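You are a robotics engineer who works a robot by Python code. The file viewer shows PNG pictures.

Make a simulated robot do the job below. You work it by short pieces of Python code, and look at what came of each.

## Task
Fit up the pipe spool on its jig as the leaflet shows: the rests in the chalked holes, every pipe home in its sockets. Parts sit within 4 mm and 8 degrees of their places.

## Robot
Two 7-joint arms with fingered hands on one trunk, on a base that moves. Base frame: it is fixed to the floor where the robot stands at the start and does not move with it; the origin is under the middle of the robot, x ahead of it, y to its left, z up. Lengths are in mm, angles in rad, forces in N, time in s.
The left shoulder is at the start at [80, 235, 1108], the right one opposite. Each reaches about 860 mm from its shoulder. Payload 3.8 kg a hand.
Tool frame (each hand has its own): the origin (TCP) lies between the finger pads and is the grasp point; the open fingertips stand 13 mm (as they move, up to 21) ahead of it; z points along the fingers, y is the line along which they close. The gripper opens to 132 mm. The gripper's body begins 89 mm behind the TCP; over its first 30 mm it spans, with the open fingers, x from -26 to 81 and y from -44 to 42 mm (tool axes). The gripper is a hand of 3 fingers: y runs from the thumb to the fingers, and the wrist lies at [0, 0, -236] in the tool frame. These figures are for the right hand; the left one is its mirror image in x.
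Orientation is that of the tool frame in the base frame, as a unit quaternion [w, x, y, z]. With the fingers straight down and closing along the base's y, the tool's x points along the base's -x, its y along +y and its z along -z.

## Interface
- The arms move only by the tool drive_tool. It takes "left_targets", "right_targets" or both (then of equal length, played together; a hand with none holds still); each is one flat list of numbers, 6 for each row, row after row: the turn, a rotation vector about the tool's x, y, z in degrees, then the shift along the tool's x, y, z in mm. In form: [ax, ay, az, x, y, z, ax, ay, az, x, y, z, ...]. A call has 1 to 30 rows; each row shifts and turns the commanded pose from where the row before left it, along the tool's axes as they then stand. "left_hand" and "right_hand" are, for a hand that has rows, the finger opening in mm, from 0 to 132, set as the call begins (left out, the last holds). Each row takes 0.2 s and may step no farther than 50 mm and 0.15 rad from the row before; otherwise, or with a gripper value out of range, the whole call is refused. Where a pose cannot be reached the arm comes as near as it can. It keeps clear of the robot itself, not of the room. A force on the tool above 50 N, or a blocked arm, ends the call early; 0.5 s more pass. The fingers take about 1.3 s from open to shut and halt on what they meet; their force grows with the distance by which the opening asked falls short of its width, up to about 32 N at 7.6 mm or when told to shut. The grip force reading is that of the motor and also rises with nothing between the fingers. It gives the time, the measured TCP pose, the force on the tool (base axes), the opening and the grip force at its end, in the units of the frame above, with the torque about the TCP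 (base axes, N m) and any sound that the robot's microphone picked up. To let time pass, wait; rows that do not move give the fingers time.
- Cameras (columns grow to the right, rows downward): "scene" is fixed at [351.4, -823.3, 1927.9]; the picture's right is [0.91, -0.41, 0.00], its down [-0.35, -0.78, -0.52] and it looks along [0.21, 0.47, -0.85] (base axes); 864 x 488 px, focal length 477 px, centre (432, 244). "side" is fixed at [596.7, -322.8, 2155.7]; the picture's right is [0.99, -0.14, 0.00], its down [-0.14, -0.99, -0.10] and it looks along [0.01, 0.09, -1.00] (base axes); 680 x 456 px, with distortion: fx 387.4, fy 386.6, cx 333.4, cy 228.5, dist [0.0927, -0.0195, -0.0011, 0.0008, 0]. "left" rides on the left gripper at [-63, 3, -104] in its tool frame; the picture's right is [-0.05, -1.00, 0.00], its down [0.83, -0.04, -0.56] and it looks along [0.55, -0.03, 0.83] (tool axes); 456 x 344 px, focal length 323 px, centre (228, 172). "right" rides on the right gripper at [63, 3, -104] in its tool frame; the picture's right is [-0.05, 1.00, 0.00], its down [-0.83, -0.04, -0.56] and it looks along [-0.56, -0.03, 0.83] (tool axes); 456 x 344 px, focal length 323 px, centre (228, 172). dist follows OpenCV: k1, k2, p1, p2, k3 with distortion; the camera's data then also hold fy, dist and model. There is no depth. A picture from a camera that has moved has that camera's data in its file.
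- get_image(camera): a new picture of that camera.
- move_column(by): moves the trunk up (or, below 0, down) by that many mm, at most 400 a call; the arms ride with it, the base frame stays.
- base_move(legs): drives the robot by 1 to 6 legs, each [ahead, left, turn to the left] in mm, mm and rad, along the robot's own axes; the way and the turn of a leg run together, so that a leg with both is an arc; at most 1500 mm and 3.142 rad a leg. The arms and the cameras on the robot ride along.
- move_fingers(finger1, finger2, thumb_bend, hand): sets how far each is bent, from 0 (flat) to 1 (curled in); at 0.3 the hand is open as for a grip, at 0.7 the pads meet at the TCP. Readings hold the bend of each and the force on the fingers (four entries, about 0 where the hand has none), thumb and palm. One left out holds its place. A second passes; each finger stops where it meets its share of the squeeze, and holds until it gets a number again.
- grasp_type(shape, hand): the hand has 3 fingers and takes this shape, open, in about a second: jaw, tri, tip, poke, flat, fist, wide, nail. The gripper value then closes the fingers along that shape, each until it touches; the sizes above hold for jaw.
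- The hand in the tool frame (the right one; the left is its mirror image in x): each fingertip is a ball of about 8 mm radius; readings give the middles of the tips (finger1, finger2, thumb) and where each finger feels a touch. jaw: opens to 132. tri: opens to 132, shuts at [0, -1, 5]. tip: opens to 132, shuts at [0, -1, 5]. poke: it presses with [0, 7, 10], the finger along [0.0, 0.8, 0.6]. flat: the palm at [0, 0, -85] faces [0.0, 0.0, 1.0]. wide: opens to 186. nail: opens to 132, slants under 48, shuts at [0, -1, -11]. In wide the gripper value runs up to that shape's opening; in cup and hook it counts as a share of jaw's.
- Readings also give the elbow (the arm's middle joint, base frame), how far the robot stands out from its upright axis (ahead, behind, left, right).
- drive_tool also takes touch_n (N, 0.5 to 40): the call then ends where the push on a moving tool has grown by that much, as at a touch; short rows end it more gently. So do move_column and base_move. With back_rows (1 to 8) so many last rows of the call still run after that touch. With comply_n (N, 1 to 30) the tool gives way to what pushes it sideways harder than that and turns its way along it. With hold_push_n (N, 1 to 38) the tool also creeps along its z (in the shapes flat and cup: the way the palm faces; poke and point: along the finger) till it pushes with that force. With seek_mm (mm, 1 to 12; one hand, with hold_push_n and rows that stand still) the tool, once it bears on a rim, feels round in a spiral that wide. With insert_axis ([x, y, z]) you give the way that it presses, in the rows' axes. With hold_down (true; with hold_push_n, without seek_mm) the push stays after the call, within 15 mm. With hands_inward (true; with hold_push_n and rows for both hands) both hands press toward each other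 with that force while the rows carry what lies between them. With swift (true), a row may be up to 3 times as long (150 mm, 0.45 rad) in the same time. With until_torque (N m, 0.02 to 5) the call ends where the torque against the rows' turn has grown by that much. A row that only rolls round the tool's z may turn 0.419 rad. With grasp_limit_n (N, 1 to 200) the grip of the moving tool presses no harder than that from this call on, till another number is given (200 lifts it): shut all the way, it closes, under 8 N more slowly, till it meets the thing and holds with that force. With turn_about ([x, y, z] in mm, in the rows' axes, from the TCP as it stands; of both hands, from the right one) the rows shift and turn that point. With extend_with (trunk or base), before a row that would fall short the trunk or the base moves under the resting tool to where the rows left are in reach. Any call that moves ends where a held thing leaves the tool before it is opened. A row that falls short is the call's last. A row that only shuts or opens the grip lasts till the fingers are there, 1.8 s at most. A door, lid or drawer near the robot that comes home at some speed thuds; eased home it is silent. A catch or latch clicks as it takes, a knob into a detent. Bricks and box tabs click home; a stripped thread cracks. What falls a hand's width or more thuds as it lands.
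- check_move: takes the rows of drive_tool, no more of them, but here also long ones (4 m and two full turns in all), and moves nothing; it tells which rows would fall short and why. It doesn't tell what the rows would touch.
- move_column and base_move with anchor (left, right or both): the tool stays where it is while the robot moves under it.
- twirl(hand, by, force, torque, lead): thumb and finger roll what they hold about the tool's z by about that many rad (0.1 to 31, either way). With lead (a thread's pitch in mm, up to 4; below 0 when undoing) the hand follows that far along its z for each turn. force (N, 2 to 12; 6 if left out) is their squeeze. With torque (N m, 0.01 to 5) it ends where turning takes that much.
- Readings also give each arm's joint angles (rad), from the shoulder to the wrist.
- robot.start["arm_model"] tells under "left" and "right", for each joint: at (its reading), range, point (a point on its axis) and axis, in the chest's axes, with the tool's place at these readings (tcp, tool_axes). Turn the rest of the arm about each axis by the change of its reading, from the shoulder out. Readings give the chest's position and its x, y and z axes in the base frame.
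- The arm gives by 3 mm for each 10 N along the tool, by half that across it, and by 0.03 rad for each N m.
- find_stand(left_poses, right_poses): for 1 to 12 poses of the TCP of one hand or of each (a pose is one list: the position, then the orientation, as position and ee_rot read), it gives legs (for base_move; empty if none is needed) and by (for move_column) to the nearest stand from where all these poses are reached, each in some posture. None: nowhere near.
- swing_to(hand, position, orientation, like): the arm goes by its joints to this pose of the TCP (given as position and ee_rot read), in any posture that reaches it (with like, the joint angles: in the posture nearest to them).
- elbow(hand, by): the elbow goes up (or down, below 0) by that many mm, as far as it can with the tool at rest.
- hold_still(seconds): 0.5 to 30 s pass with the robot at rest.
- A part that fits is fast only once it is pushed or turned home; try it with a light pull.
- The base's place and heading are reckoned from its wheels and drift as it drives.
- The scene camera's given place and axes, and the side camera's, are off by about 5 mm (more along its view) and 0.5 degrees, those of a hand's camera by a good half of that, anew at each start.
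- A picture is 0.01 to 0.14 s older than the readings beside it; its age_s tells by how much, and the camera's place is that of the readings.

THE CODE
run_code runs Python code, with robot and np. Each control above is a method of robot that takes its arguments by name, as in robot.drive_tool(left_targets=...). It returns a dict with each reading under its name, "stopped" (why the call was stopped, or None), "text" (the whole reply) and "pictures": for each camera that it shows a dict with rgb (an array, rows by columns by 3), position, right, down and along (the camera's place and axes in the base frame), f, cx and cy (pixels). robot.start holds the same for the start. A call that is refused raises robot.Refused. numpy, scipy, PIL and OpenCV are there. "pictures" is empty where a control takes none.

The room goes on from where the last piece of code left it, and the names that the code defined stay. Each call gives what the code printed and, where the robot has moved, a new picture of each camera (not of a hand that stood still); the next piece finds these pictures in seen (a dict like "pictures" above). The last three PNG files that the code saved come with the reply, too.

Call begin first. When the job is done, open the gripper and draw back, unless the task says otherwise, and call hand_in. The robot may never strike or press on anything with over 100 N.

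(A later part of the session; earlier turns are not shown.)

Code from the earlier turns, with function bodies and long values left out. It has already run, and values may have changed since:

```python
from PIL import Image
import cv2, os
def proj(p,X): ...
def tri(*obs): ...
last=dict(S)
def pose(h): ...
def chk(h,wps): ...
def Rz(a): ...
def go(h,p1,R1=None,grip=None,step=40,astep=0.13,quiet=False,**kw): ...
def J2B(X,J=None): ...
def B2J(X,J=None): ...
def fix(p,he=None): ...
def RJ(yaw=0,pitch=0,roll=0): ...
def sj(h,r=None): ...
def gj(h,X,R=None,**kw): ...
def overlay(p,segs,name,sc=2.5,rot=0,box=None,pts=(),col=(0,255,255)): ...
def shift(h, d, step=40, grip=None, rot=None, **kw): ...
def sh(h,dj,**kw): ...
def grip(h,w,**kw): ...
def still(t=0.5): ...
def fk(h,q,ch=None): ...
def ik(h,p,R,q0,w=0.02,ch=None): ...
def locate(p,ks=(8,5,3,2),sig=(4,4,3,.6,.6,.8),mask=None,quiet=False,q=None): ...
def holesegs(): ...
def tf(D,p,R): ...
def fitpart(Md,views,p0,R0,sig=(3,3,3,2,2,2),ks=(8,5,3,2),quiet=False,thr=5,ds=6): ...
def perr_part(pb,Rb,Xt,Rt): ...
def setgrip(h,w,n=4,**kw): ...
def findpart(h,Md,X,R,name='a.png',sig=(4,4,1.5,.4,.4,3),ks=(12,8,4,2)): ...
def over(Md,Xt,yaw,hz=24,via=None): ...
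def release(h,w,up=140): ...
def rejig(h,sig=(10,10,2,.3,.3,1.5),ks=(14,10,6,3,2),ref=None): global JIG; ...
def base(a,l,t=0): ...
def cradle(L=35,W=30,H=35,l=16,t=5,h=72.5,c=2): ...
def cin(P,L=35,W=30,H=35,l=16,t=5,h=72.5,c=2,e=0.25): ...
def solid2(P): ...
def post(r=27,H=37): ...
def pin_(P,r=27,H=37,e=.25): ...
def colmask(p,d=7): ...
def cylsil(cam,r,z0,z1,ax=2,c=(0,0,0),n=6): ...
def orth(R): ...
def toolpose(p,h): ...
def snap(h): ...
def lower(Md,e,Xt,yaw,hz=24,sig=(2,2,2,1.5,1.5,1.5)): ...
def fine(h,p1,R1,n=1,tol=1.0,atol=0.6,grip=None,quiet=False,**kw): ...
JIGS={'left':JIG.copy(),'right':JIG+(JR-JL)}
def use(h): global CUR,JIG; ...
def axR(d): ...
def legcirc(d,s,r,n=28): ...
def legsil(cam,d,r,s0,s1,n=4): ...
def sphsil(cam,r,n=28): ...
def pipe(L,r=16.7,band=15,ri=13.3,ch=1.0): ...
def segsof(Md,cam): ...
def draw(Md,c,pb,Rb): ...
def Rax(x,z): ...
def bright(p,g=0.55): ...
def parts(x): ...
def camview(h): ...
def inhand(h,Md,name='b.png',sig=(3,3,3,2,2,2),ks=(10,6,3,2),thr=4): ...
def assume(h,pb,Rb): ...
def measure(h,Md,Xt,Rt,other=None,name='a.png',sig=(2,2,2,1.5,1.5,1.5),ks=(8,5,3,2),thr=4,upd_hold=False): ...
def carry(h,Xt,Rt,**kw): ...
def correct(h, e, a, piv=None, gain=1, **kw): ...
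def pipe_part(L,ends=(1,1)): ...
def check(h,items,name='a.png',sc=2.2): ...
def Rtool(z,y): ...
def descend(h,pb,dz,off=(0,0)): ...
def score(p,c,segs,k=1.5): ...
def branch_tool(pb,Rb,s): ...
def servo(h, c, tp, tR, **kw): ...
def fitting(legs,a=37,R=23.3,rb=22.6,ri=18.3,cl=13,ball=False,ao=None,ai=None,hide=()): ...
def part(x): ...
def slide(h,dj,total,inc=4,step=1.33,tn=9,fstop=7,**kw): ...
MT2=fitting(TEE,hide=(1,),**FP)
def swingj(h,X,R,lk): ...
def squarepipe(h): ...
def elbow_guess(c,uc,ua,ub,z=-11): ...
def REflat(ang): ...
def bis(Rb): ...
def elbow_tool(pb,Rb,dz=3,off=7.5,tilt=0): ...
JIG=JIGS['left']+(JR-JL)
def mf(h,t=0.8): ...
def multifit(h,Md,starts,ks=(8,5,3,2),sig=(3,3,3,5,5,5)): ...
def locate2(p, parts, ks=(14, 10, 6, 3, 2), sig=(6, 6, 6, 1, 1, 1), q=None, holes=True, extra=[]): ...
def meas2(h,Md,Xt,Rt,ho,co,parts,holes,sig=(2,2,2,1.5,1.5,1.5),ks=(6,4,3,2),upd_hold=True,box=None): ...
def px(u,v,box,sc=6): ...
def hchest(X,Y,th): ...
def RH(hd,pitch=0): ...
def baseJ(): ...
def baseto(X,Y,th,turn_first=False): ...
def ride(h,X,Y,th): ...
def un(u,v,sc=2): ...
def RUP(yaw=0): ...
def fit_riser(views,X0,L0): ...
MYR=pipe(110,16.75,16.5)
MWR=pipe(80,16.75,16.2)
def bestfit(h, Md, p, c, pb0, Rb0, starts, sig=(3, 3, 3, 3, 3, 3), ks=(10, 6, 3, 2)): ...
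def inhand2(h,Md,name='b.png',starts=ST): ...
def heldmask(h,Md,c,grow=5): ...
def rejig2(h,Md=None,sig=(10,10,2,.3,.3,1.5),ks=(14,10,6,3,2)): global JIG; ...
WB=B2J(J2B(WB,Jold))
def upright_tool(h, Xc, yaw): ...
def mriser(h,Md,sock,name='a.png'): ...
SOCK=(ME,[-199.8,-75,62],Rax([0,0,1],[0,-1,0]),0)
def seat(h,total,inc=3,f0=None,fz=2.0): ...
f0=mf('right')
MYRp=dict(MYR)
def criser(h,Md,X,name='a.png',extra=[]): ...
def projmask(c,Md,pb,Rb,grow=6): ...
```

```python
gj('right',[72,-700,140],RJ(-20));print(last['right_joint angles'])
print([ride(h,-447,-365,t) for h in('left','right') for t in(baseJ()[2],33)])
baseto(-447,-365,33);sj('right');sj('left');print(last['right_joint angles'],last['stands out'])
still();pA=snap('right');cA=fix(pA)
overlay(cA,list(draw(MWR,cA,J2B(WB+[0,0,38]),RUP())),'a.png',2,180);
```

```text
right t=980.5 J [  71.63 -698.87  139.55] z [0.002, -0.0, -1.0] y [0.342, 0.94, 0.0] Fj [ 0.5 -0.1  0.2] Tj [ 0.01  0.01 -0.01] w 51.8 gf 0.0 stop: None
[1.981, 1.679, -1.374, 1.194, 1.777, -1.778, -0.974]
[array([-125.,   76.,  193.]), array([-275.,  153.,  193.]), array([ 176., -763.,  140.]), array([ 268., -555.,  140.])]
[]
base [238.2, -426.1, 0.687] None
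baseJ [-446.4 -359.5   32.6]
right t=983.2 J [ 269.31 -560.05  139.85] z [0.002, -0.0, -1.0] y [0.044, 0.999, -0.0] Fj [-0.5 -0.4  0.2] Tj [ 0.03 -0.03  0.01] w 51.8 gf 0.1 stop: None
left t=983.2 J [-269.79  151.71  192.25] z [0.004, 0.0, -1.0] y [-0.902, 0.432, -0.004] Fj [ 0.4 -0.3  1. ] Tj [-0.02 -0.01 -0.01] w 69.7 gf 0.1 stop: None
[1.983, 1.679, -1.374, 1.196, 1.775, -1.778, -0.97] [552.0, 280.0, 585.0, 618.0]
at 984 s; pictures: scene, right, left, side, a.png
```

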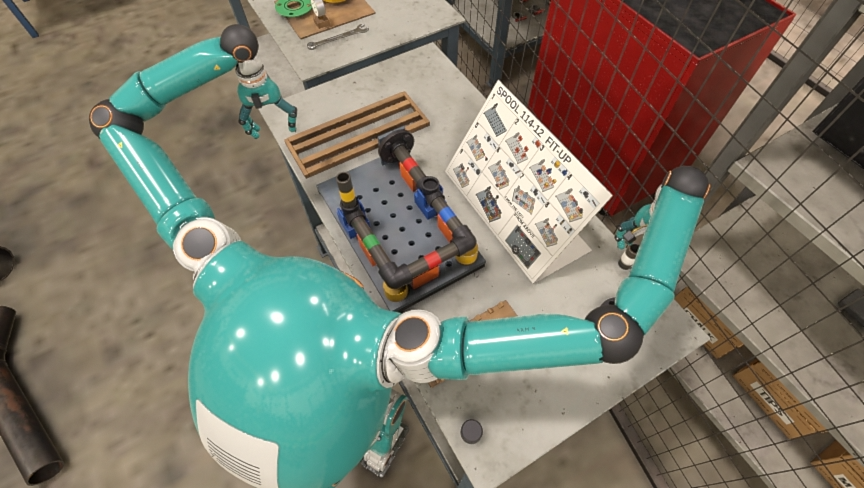

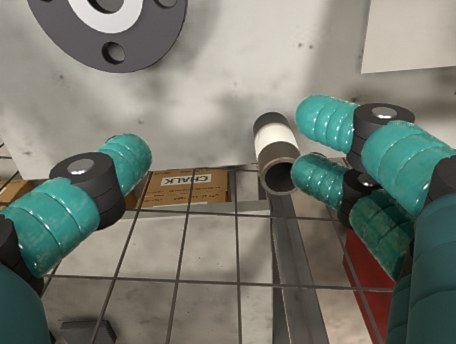

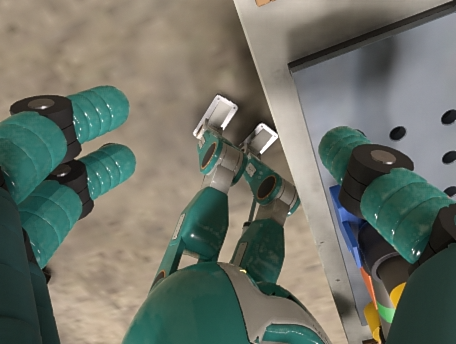

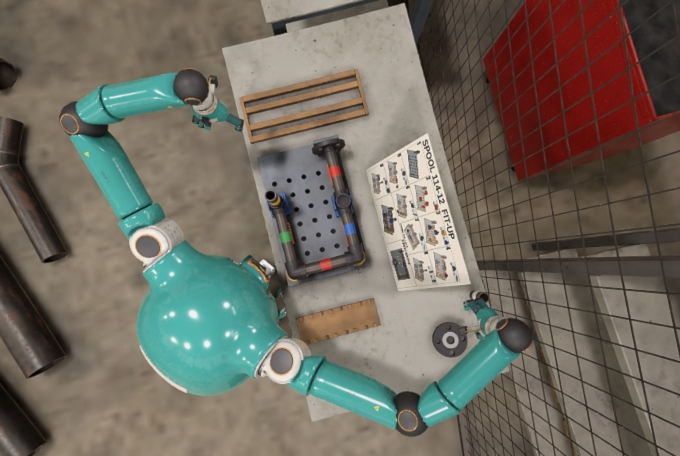

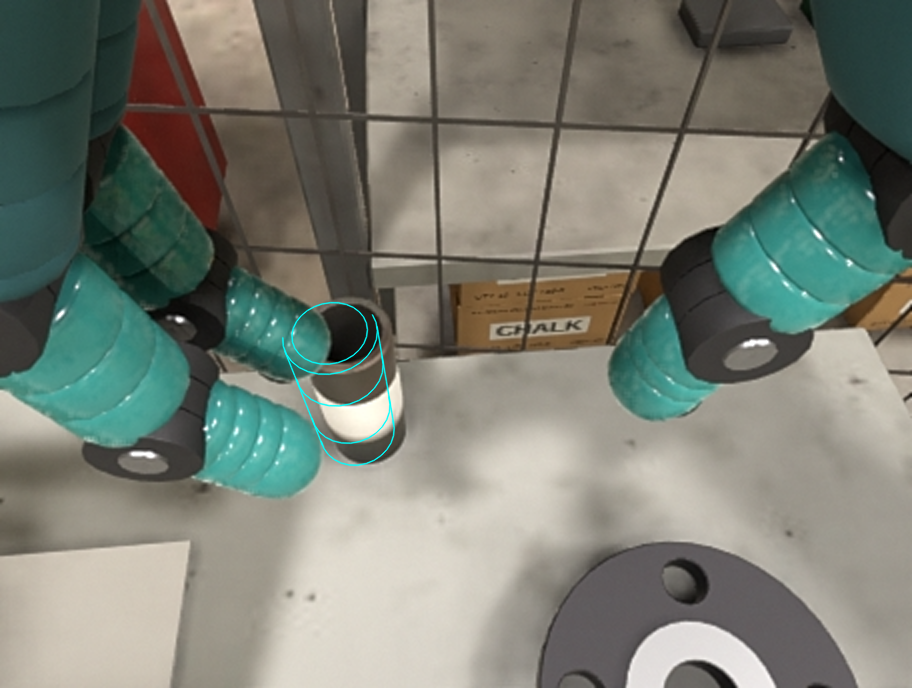

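```python
gj('right',[305,-535,105],RJ(-3),step=15,touch_n=5);still();pB=snap('right');cB=fix(pB);print(last['right_joint angles'])
WB2,LW,sw=fit_riser([(pA,cA),(pB,cB)],WB+[0,-6,0],80);print(WB2,LW)
Image.fromarray(np.hstack([overlay(c_,list(a_),None,2,180) for c_,a_ in zip((cA,cB),sw)])).save('a.png')
```

```text
right t=986.4 J [ 304.34 -534.    102.45] z [-0.002, -0.002, -1.0] y [0.054, 0.999, -0.002] Fj [ 0.3 -0.2  0.1] Tj [ 0.03 -0.01  0.  ] w 51.8 gf 0.3 stop: None
[1.92, 1.534, -1.379, 1.019, 1.756, -1.71, -1.014]
  fit n=189 med|e|=0.49 inl=0.72 [ 2.28  0.52 -0.39  0.59 -0.25]
[ 344.74 -526.99  -33.89] 80.58687326302785
at 987 s; pictures: scene, right, side, a.png
```

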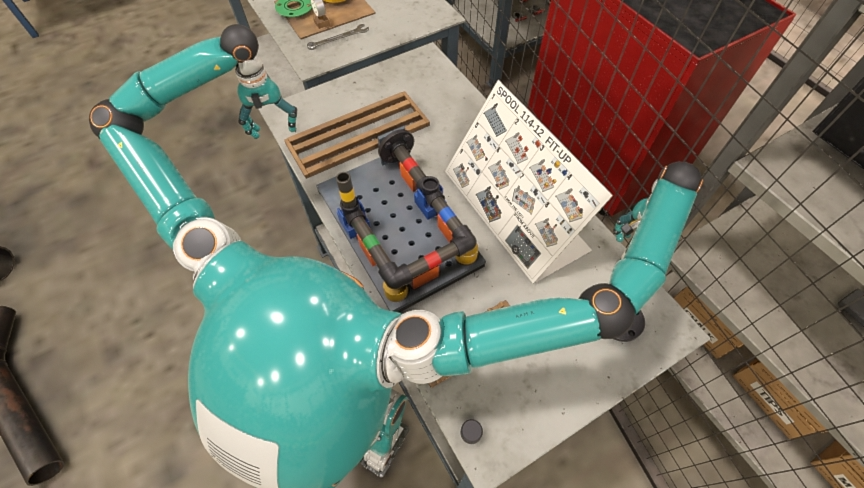

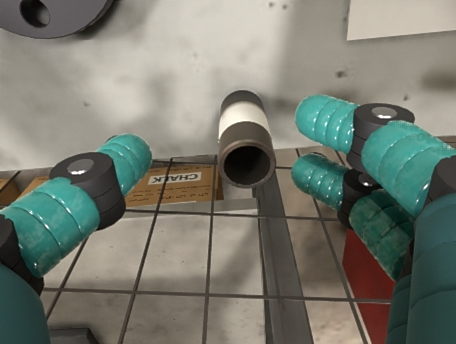

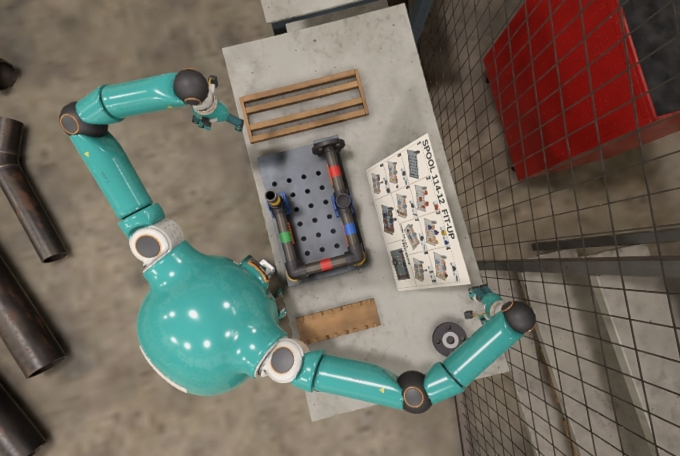

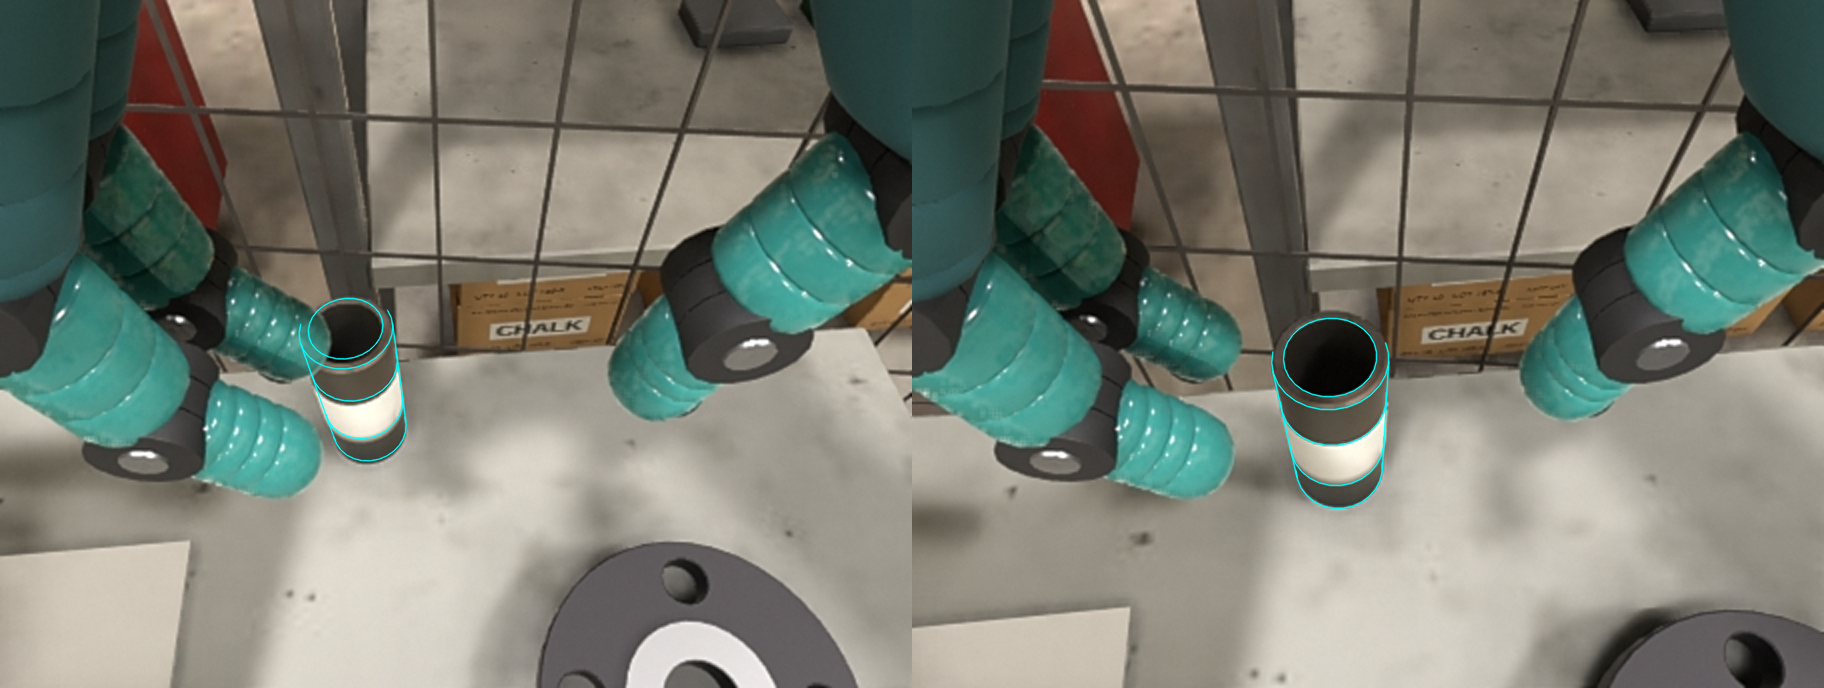

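```python
for a_,b_ in [((435,122),(1410-912,98)),((558,127),(1556-912,103)),((540,264),(1513-912,264))]:
    X,r_=tri((cA,*un(*a_)),(cB,*un(*b_)));print('fence',B2J(X),r_)
chk('right',[(J2B([345,-527,72]),RJ(-3)),(J2B([345,-527,15]),RJ(-3))])
q,e_=ik('right',J2B([345,-527,72]),RJ(-3),np.array(last['right_joint angles']));pts=fk('right',q)[2];print(q,e_,np.linalg.norm(pts[5]-pts[1]))
```

```text
fence [ 467.19 -567.33   40.16] [1.2, 1.2]
fence [ 459.68 -625.39   39.29] [1.3, 1.3]
fence [ 467.95 -630.61  -69.4 ] [1.4, 1.4]
every row is in reach
right fingertips at the last pose, as now bent (base frame): [[1030.0, -468.0, 904.0], [1054.0, -466.0, 904.0], [1047.0, -535.0, 905.0]]
[ 1.89  1.35 -1.4   0.68  1.73 -1.67 -1.19] 0.010229293640867153 604.2162540401208
at 987 s; pictures: scene, side
```

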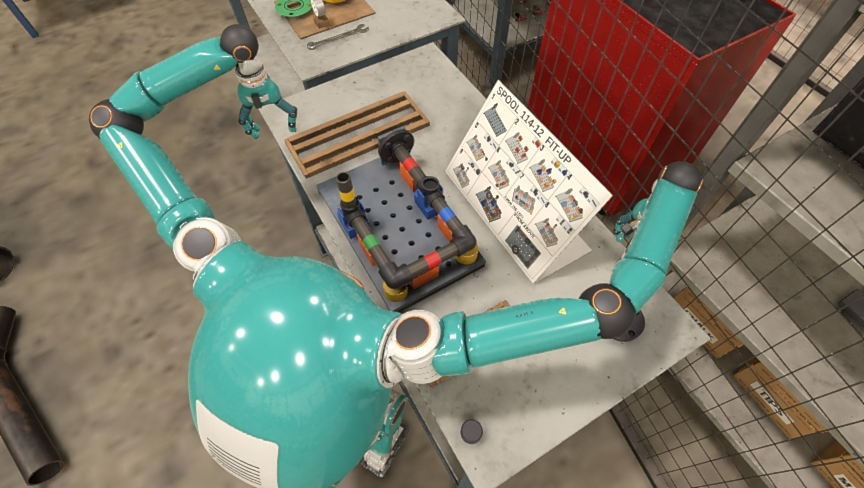

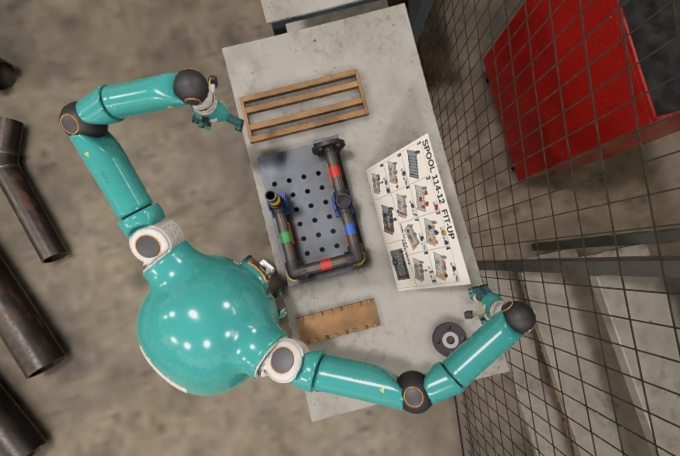

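```python
gj('right',[344,-528,72],RJ(-3),step=10,touch_n=5);still()
pb,Rb=findpart('right',MWR,[WB2[0],WB2[1],6.3],RUP(),sig=(3,3,2,.3,.3,.1))
yj=Rz(JIG[3]).T@pose('right')[1][:,1]
descend('right',pb,14,off=-1.0*yj[:2])
still();p,c=camview('right');c['tp'],c['tR']=p['tp'],p['tR']
pb,Rb,segs=fitpart(MWR,[(p,c)],pb,RUP(),sig=(3,3,2,.3,.3,.1),ks=(10,6,3,2));rel=c['tR'].T@(pb-c['tp']);print('rel',rel,last['right_joint angles'])
overlay(c,segs[0],'b.png',2,180);
```

```text
right t=989.3 J [ 345.11 -528.18   72.75] z [0.0, 0.0, -1.0] y [0.054, 0.999, 0.0] Fj [-0.2 -0.5  0.4] Tj [-0.01  0.02 -0.03] w 51.8 gf 0.0 stop: None
  fit n=110 med|e|=0.23 inl=0.91 [-0.25  0.01  0.5  -0.03  0.02 -0.  ]
  found [ 342.46 -527.08    4.54] [127.25   0.06 127.26]
right t=990.3 J [ 344.5  -528.21   73.25] z [0.002, -0.0, -1.0] y [0.054, 0.999, -0.0] Fj [0.7 0.1 0.2] Tj [0.   0.02 0.  ] w 51.8 gf 0.1 stop: None
right t=992.9 J [ 344.26 -528.58   19.75] z [0.004, -0.0, -1.0] y [0.054, 0.999, -0.0] Fj [-0.1 -0.3 -0.1] Tj [ 0.01 -0.01 -0.01] w 51.8 gf 0.1 stop: None
  fit n=108 med|e|=0.27 inl=0.94 [ 0.01 -0.03 -0.01 -0.02 -0.02  0.  ]
rel [ 0.59  1.19 13.09] [1.759, 1.358, -1.356, 0.752, 1.747, -1.573, -1.148]
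at 993 s; pictures: scene, right, side, a.png, b.png
```

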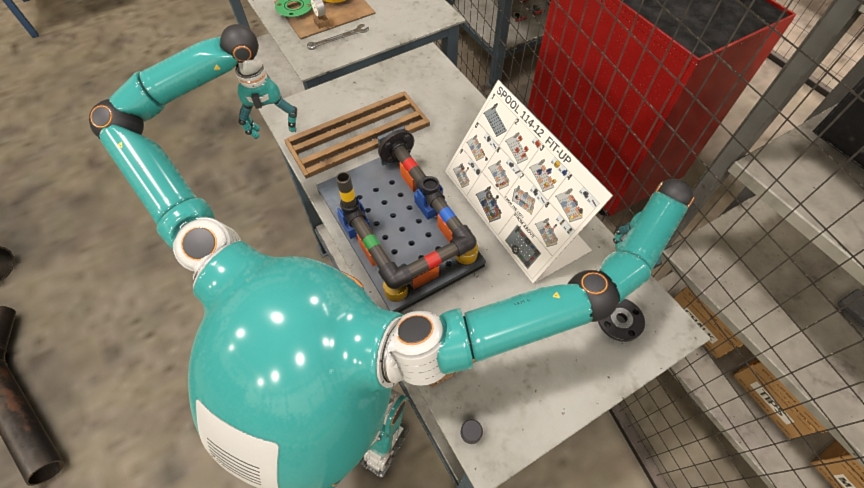

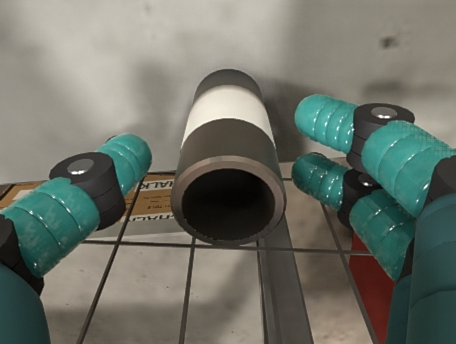

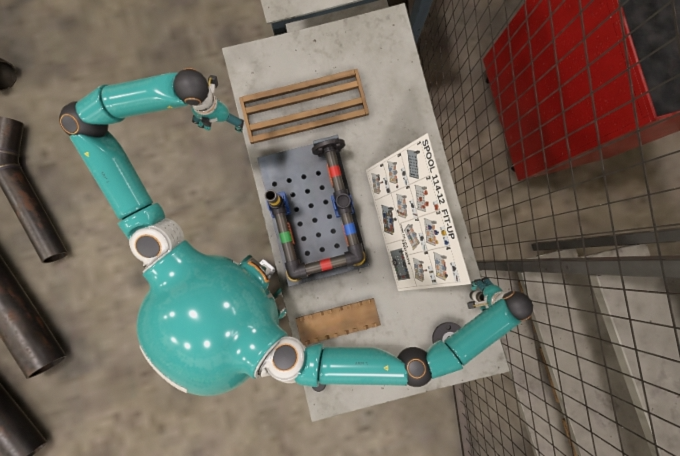

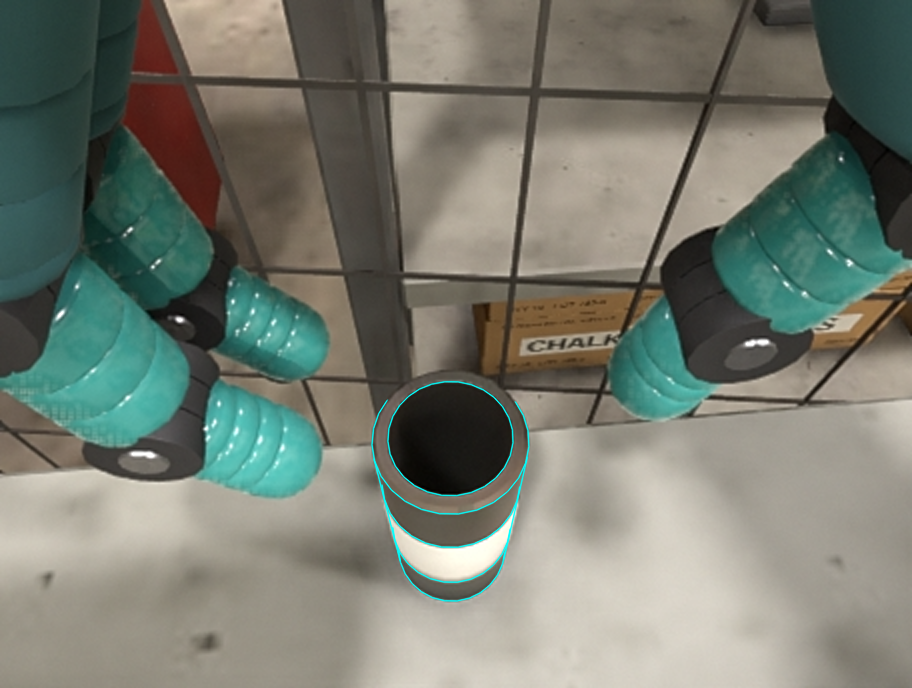

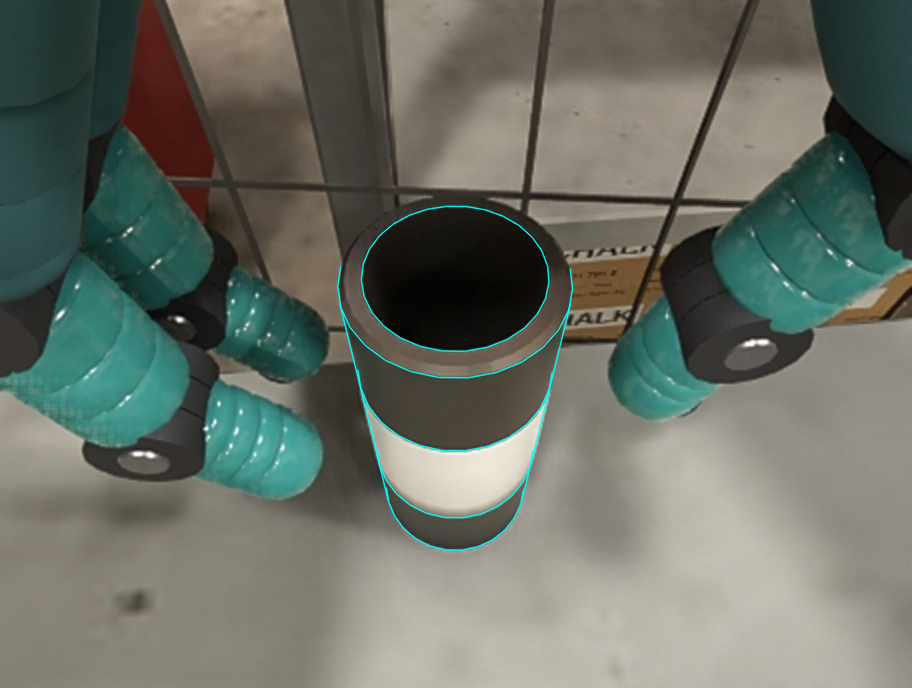

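```python
d=c['tR']@np.array([rel[0]-0.2,rel[1]-1.3,0]);shift('right',d)
grip('right',0);setgrip('right',0,n=3);assume('right',pb,Rb);print(last['right_finger forces'])
sh('right',[-3,0,25],step=8);sh('right',[-50,-22,85])
inhand2('right',MWR)
print([ride('right',*baseJ()[:2],15),ride('left',*baseJ()[:2],15),ride('right',-520,-290,15),ride('left',-520,-290,15)])
baseto(-520,-290,15,turn_first=True);sj('right');sj('left');print(last['right_joint angles'])
```

```text
right t=995.3 J [ 344.34 -528.69   19.35] z [-0.0, -0.002, -1.0] y [0.056, 0.998, -0.002] Fj [-1.3  0.2  0.2] Tj [ 0.03 -0.    0.  ] w 27.4 gf 22.3 stop: None
   tips [[12.0, 19.6, 5.3], [-11.8, 19.3, 4.6], [-0.5, -22.0, 3.3]] [9.3, 8.4, 0.0, 0.0, 17.2, 0.0]
right t=996.4 J [ 344.34 -528.69   19.35] z [0.0, 0.0, -1.0] y [0.056, 0.998, 0.0] Fj [-0.6  0.8 -0.6] Tj [-0.02 -0.03 -0.04] w 27.3 gf 29.7 stop: None
[12.7, 12.9, 0.1, 0.0, 24.4, 0.1]
right t=997.6 J [ 341.16 -529.22   45.15] z [0.002, -0.002, -1.0] y [0.056, 0.998, -0.002] Fj [-0.3 -0.4 -1.3] Tj [ 0.01 -0.    0.  ] w 27.3 gf 32.4 stop: None
right t=998.7 J [ 291.52 -550.3   131.65] z [0.004, -0.0, -1.0] y [0.056, 0.998, -0.0] Fj [ 0.2  0.4 -1.9] Tj [ 0.01 -0.01  0.03] w 27.2 gf 32.0 stop: None
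  best support 0.76
  in hand [ 0.53  0.74 12.3 ] [[0.017, -0.058, -0.998], [0.029, -0.998, 0.059], [-0.999, -0.03, -0.015]]
[[12.0, 19.6, 5.3], [-11.8, 19.3, 4.6], [0.1, -20.4, 3.2]] [14.9, 15.2, 0.0, 0.1, 28.4, 0.0]
[array([ 200., -764.,  132.]), array([-124.,   74.,  192.]), array([ 126., -694.,  132.]), array([-198.,  144.,  192.])]
[]
base [240.5, -426.9, 0.384] None
[]
base [156.7, -361.8, 0.377] None
baseJ [-519.7 -286.    14.8]
right t=1002.5 J [ 122.02 -695.2   131.05] z [0.002, -0.0, -1.0] y [0.355, 0.935, 0.0] Fj [-0.  -0.2 -2.2] Tj [-0.02  0.03 -0.02] w 27.2 gf 32.0 stop: None
left t=1002.5 J [-199.09  142.4   191.85] z [0.004, -0.001, -1.0] y [-0.73, 0.684, -0.004] Fj [ 1.1 -0.7  0.2] Tj [-0.02  0.    0.02] w 69.7 gf 0.0 stop: None
[1.951, 1.59, -1.337, 1.059, 1.738, -1.782, -1.014]
at 1002 s; pictures: scene, right, left, side, b.png
```

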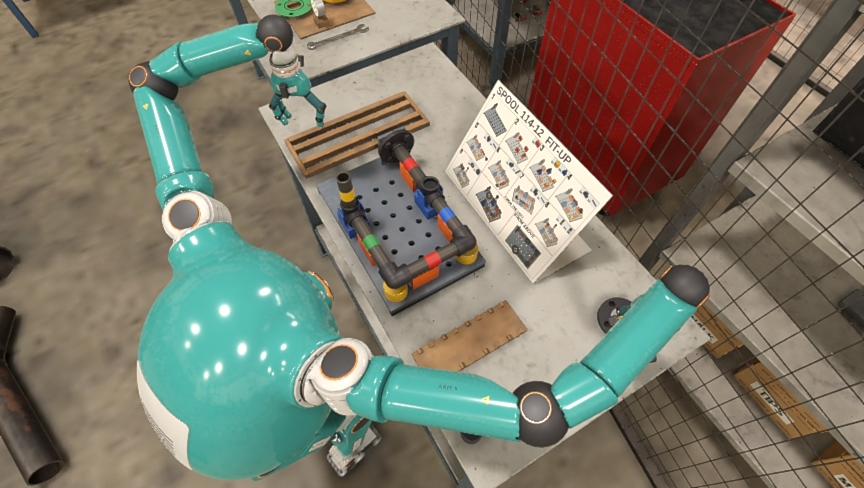

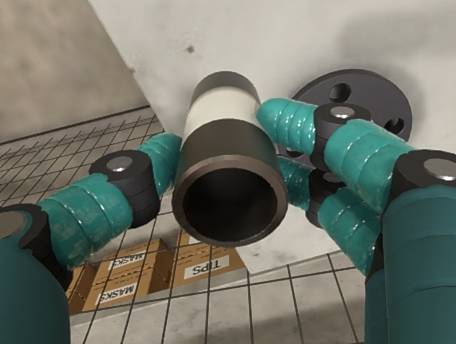

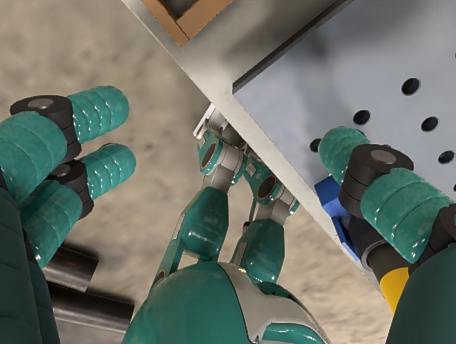

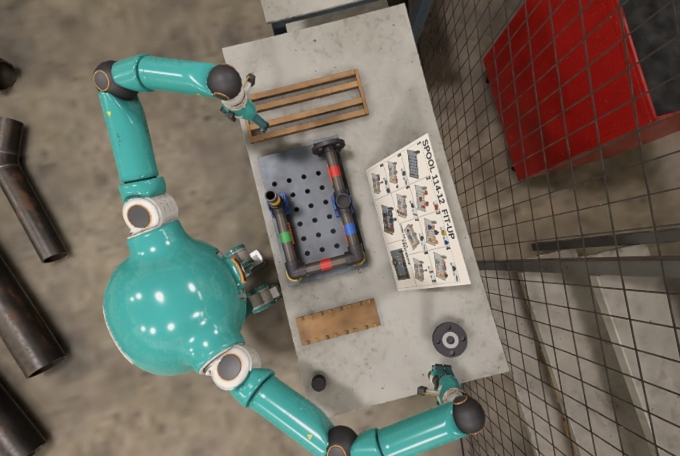

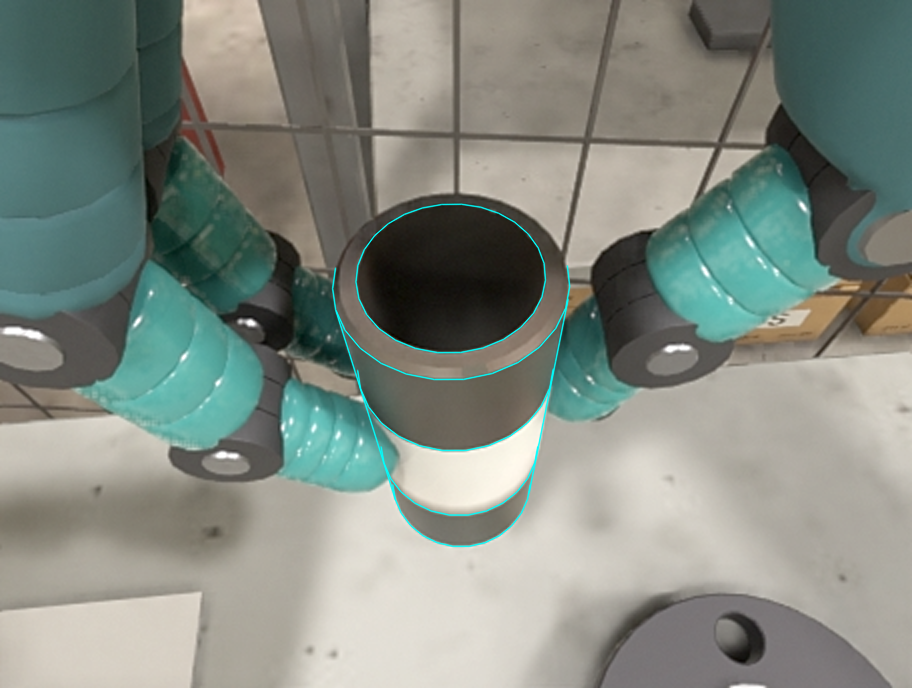

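```python
gj('right',[60,-500,175],RJ(30));gj('right',[-10,-300,175],RJ(90));gj('right',[-40,-190,175],RJ(130));print(last['right_joint angles'])
inhand2('right',MWR)
d=rejig2('right',MWR);d=d+rejig2('right',MWR,ks=(6,3,2));JIGS['left']=JIGS['left']+d
tp,tR=upright_tool('right',[0,-125,156],130);go('right',tp,tR,quiet=True,step=25);sj('right');print(last['right_joint angles'])
RTEE=Rax([0,1,0],[0,0,1]);SOCK=(MT2,[0.3,-125,62],RTEE,2)
foot,lean,mouth,pb,c=mriser('right',MWR,SOCK)
```

```text
right t=1004.3 J [  60.35 -499.95  174.65] z [0.003, -0.004, -1.0] y [-0.497, 0.867, -0.004] Fj [-1.3 -0.3 -1.4] Tj [ 0.    0.01 -0.01] w 27.2 gf 31.9 stop: None
right t=1006.6 J [  -9.67 -299.57  174.85] z [-0.004, 0.01, -1.0] y [-1.0, -0.006, 0.004] Fj [-0.4  0.6 -1.7] Tj [0.02 0.01 0.  ] w 27.1 gf 31.6 stop: None
right t=1008.3 J [ -41.21 -189.68  176.85] z [0.001, -0.007, -1.0] y [-0.764, -0.645, 0.004] Fj [-0.1 -0.5 -2.2] Tj [-0.   -0.02  0.02] w 27.1 gf 31.7 stop: None
[2.253, 0.77, -1.236, 1.471, 1.902, -1.796, -2.328]
  best support 0.71
  in hand [ 0.19  0.46 12.5 ] [[0.027, -0.06, -0.998], [0.02, -0.998, 0.061], [-0.999, -0.022, -0.025]]
[[12.0, 19.0, 5.0], [-12.6, 20.5, 4.0], [-0.2, -20.9, 3.4]] [14.9, 16.5, 0.1, 0.0, 28.3, 0.0]
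  fit n=112 med|e|=0.23 inl=0.99 [-3.8   0.02  0.69 -0.01  0.1   0.1 ]
JIG [639.02 -16.38 892.65   6.78] -> [643.15 -16.44 892.65   6.69] holes 11
  fit n=109 med|e|=0.25 inl=0.98 [-0.   -0.05  0.89 -0.02  0.09 -0.01]
JIG [643.15 -16.44 892.65   6.69] -> [643.11 -16.39 892.65   6.7 ] holes 10
right t=1011.2 J [  -0.42 -124.31  167.35] z [-0.001, -0.031, -1.0] y [-0.768, -0.641, 0.021] Fj [-0.3 -0.2 -1.3] Tj [-0.02 -0.01  0.  ] w 27.3 gf 32.0 stop: None
[2.283, 0.503, -1.279, 1.011, 1.806, -1.827, -2.534]
  best support 0.73
  in hand [ 0.26  0.29 12.51] [[0.025, -0.061, -0.998], [0.019, -0.998, 0.061], [-0.999, -0.021, -0.024]]
  foot [  -1.99 -125.15  114.08] lean [-0.12  0.27  0.  ] mouth [   0.93 -125.24   98.31] holes 7
at 1012 s; pictures: scene, right, side, b.png, c.png, a.png
```

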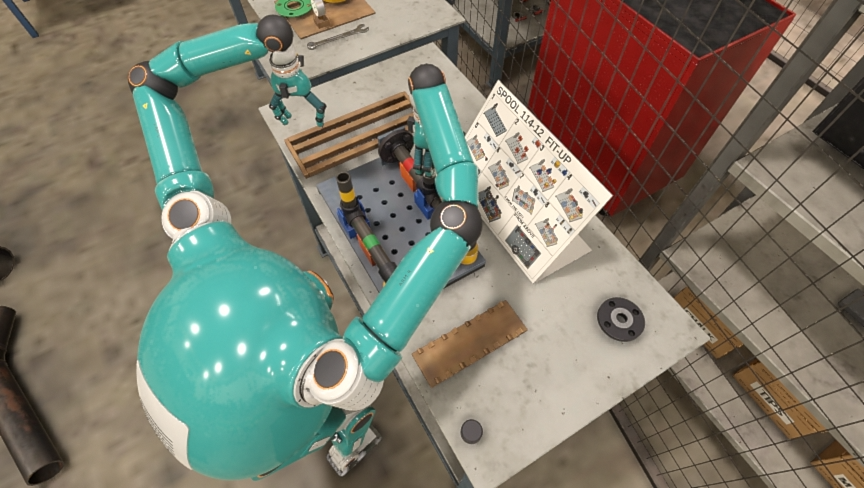

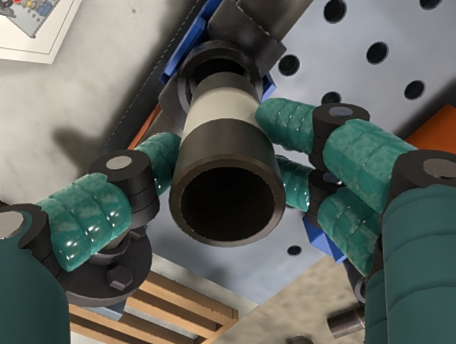

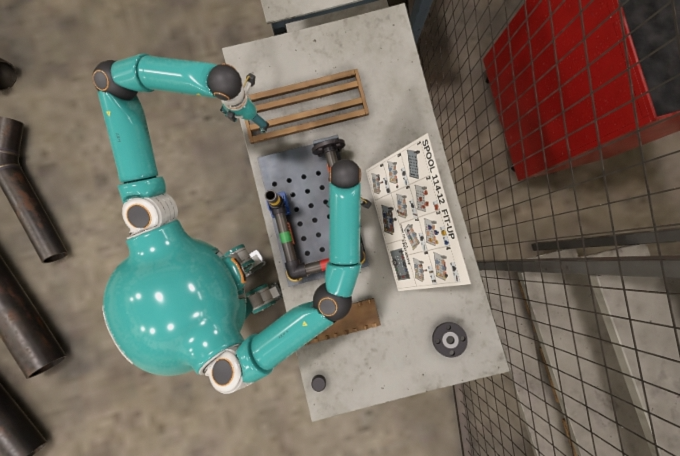

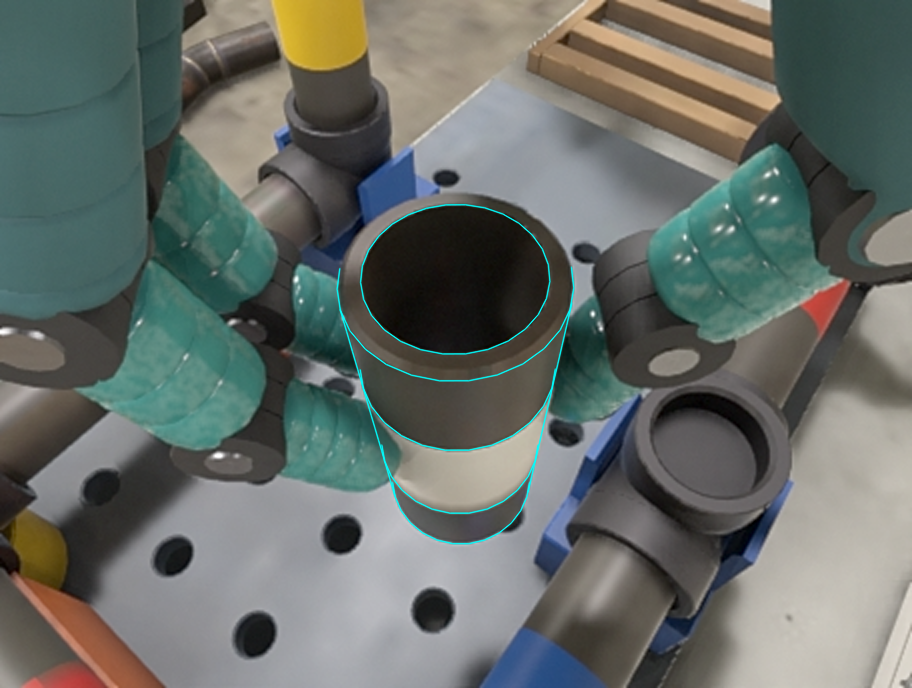

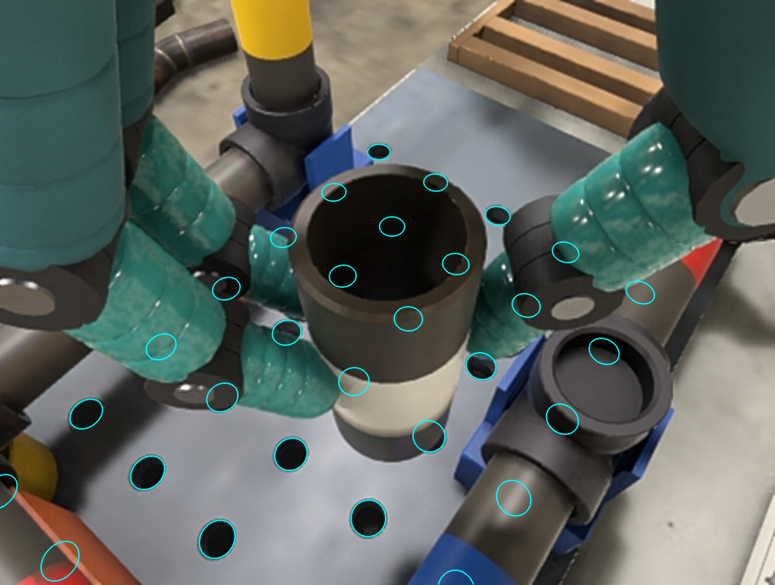

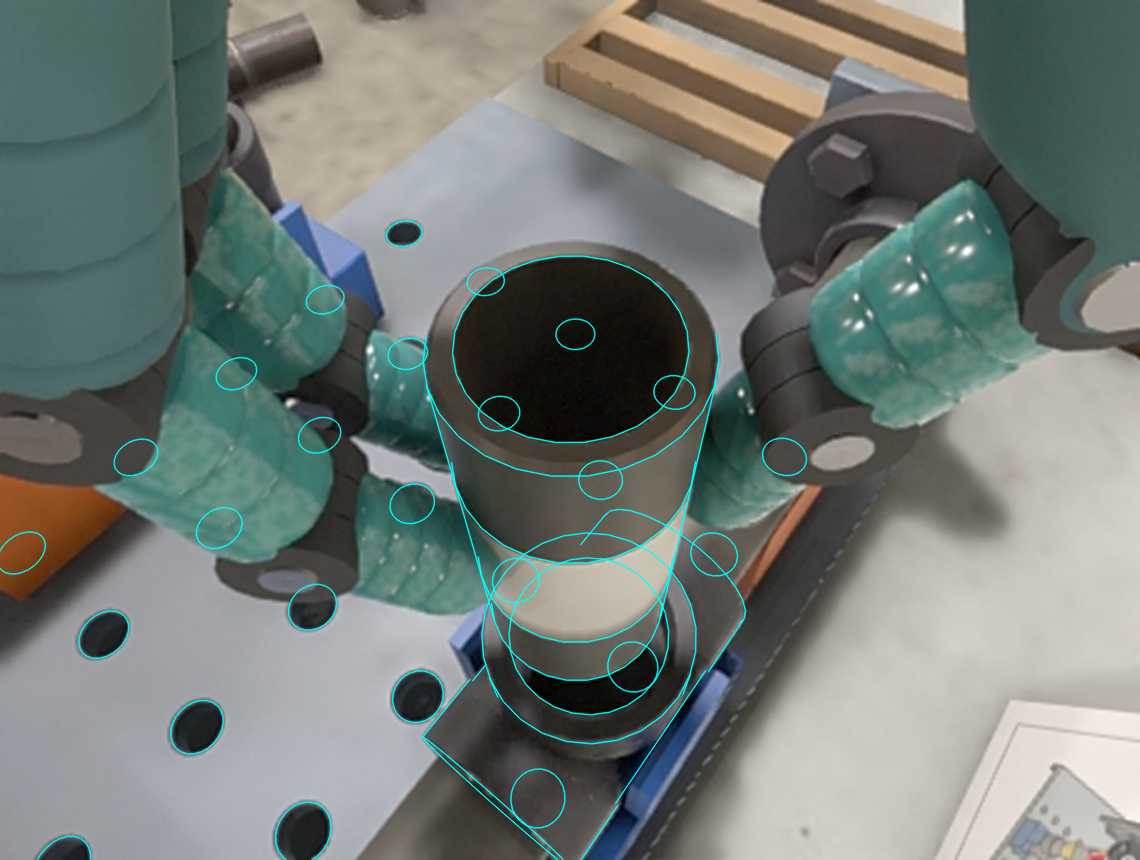

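```python
correct('right',(foot-[0.5,-125.1,0])*[1,1,0],lean*0.8,piv=J2B(foot))
sh('right',[0,0,-12.5],step=4,touch_n=3)
foot,lean,mouth,pb,c=mriser('right',MWR,SOCK);f0=mf('right');print(f0)
```

```text
right t=1012.1 J [   2.47 -125.45  166.55] z [-0.001, -0.031, -1.0] y [-0.766, -0.642, 0.021] Fj [ 0.1 -0.1 -1.3] Tj [ 0.01 -0.01 -0.02] w 27.3 gf 32.0 stop: None
right t=1013.3 J [   2.13 -124.91  154.65] z [-0.001, -0.031, -1.0] y [-0.766, -0.642, 0.021] Fj [-0.6  0.1 -2.1] Tj [-0.01 -0.01  0.  ] w 27.3 gf 31.9 stop: None
  best support 0.72
  in hand [ 0.35  0.34 12.41] [[0.025, -0.061, -0.998], [0.018, -0.998, 0.061], [-1.0, -0.019, -0.024]]
  foot [   1.06 -124.34  102.62] lean [-0.18  0.29  0.  ] mouth [   0.63 -124.66   98.31] holes 12
[ 0.03 -0.26 -1.73]
at 1015 s; pictures: scene, right, side, a.png
```

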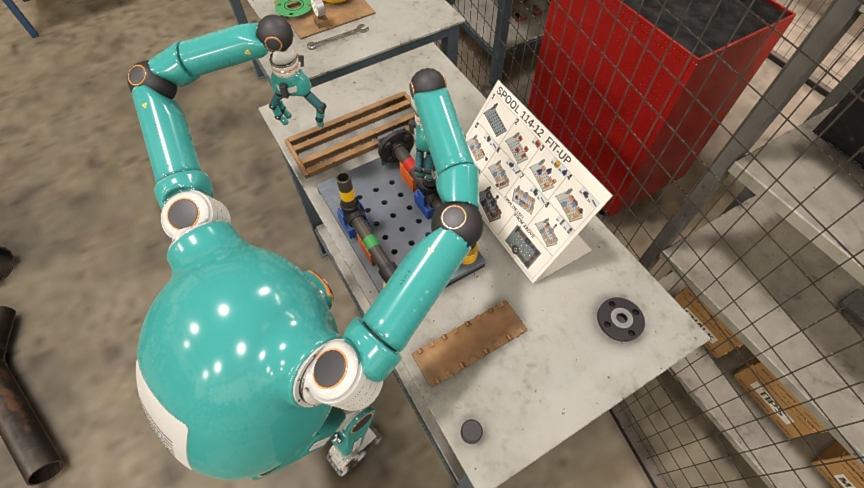

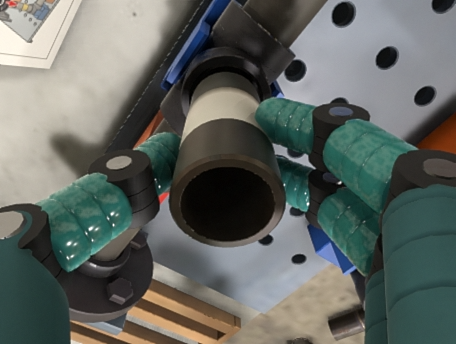

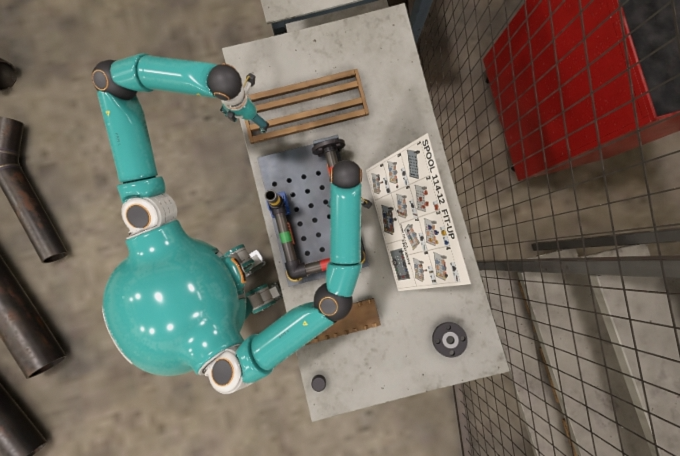

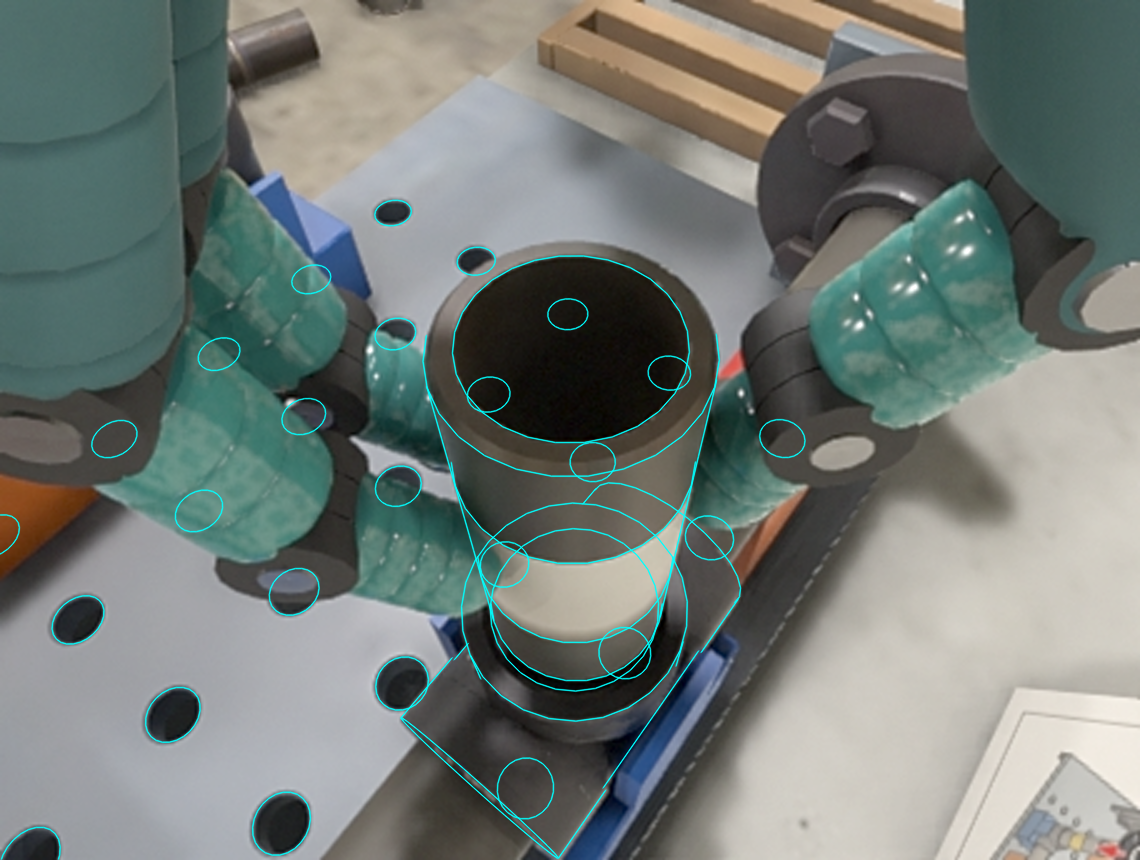

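```python
sh('right',[-0.6,-0.5,0]);dn=seat('right',15,3,f0)
MWRp=dict(MWR);MWRp['D']=MWR['D'][MWR['D'].mean(1)[:,0]>-30];MWRp['sil']=lambda cam:legsil(cam,(1,0,0),16.75,-23,39,14)
if dn>14.9: seat('right',5.6,0.8,f0,fz=2.5)
foot,lean,mouth,pb,c=mriser('right',MWRp,SOCK)
```

```text
right t=1015.0 J [   2.21 -125.93  154.05] z [-0.001, -0.031, -1.0] y [-0.766, -0.642, 0.021] Fj [-0.9  0.1 -1.6] Tj [ 0.02 -0.02  0.  ] w 27.3 gf 32.2 stop: None
right t=1015.9 J [   1.67 -126.27  151.55] z [-0.001, -0.031, -1.0] y [-0.766, -0.642, 0.021] Fj [ 0.3 -0.1 -0.9] Tj [ 0.02 -0.01  0.  ] w 27.3 gf 32.6 stop: None
     3 [-0.14  0.41 -0.32]
right t=1017.3 J [   1.49 -126.04  148.05] z [-0.001, -0.031, -1.0] y [-0.766, -0.642, 0.021] Fj [-0.2 -0.1 -2.2] Tj [-0.02  0.   -0.01] w 27.3 gf 31.9 stop: None
     6 [-0.01  0.22 -0.32]
right t=1018.7 J [   2.41 -126.86  146.15] z [-0.001, -0.031, -1.0] y [-0.766, -0.642, 0.021] Fj [-0.  -0.4 -0.7] Tj [ 0.01 -0.03  0.02] w 27.3 gf 31.6 stop: None
     9 [0.26 0.38 0.17]
right t=1020.2 J [   1.89 -126.09  142.45] z [-0.001, -0.031, -1.0] y [-0.766, -0.642, 0.021] Fj [ 0.1  0.9 -2. ] Tj [-0.01 -0.01 -0.02] w 27.3 gf 31.9 stop: None
     12 [ 0.51  0.96 -0.38]
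right t=1021.6 J [   2.   -126.91  140.05] z [-0.001, -0.031, -1.0] y [-0.766, -0.642, 0.021] Fj [ 0.8  1.  -1. ] Tj [ 0.04 -0.02  0.  ] w 27.3 gf 31.8 stop: None
     15 [1.04 1.05 0.4 ]
right t=1022.5 J [   2.2  -126.93  139.55] z [-0.001, -0.031, -1.0] y [-0.766, -0.642, 0.021] Fj [ 0.5  0.6 -0.6] Tj [ 0.04 -0.01 -0.02] w 27.3 gf 32.0 stop: None
     0.8 [0.38 1.24 0.13]
right t=1023.7 J [   0.74 -127.36  139.25] z [-0.001, -0.031, -1.0] y [-0.766, -0.642, 0.021] Fj [ 0.3  0.6 -1.2] Tj [ 0.07 -0.02 -0.02] w 27.3 gf 32.4 stop: None
     1.6 [1.01 0.97 0.33]
right t=1024.8 J [   1.02 -126.69  137.55] z [-0.001, -0.031, -1.0] y [-0.766, -0.642, 0.021] Fj [ 0.   0.4 -1.1] Tj [ 0.01 -0.    0.03] w 27.3 gf 32.2 stop: None
     2.4000000000000004 [0.24 0.81 0.38]
right t=1025.8 J [   0.88 -126.98  137.35] z [-0.001, -0.031, -1.0] y [-0.766, -0.642, 0.021] Fj [ 0.9  1.  -1.1] Tj [ 0.05 -0.06  0.01] w 27.3 gf 32.1 stop: None
     3.2 [0.77 1.25 1.01]
right t=1026.8 J [   0.79 -126.87  137.15] z [-0.001, -0.031, -1.0] y [-0.766, -0.642, 0.021] Fj [-0.7  0.2  1.5] Tj [ 0.02 -0.07  0.07] w 27.4 gf 32.0 stop: None
     4.0 [0.2  0.99 3.54]
  best support 0.70
  in hand [ 0.34  0.07 12.19] [[0.024, -0.06, -0.998], [0.027, -0.998, 0.061], [-0.999, -0.028, -0.022]]
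  foot [   0.63 -125.03   85.18] lean [ 0.06 -0.26  0.  ] mouth [   0.43 -125.45   98.36] holes 11
at 1028 s; pictures: scene, right, side, a.png
```

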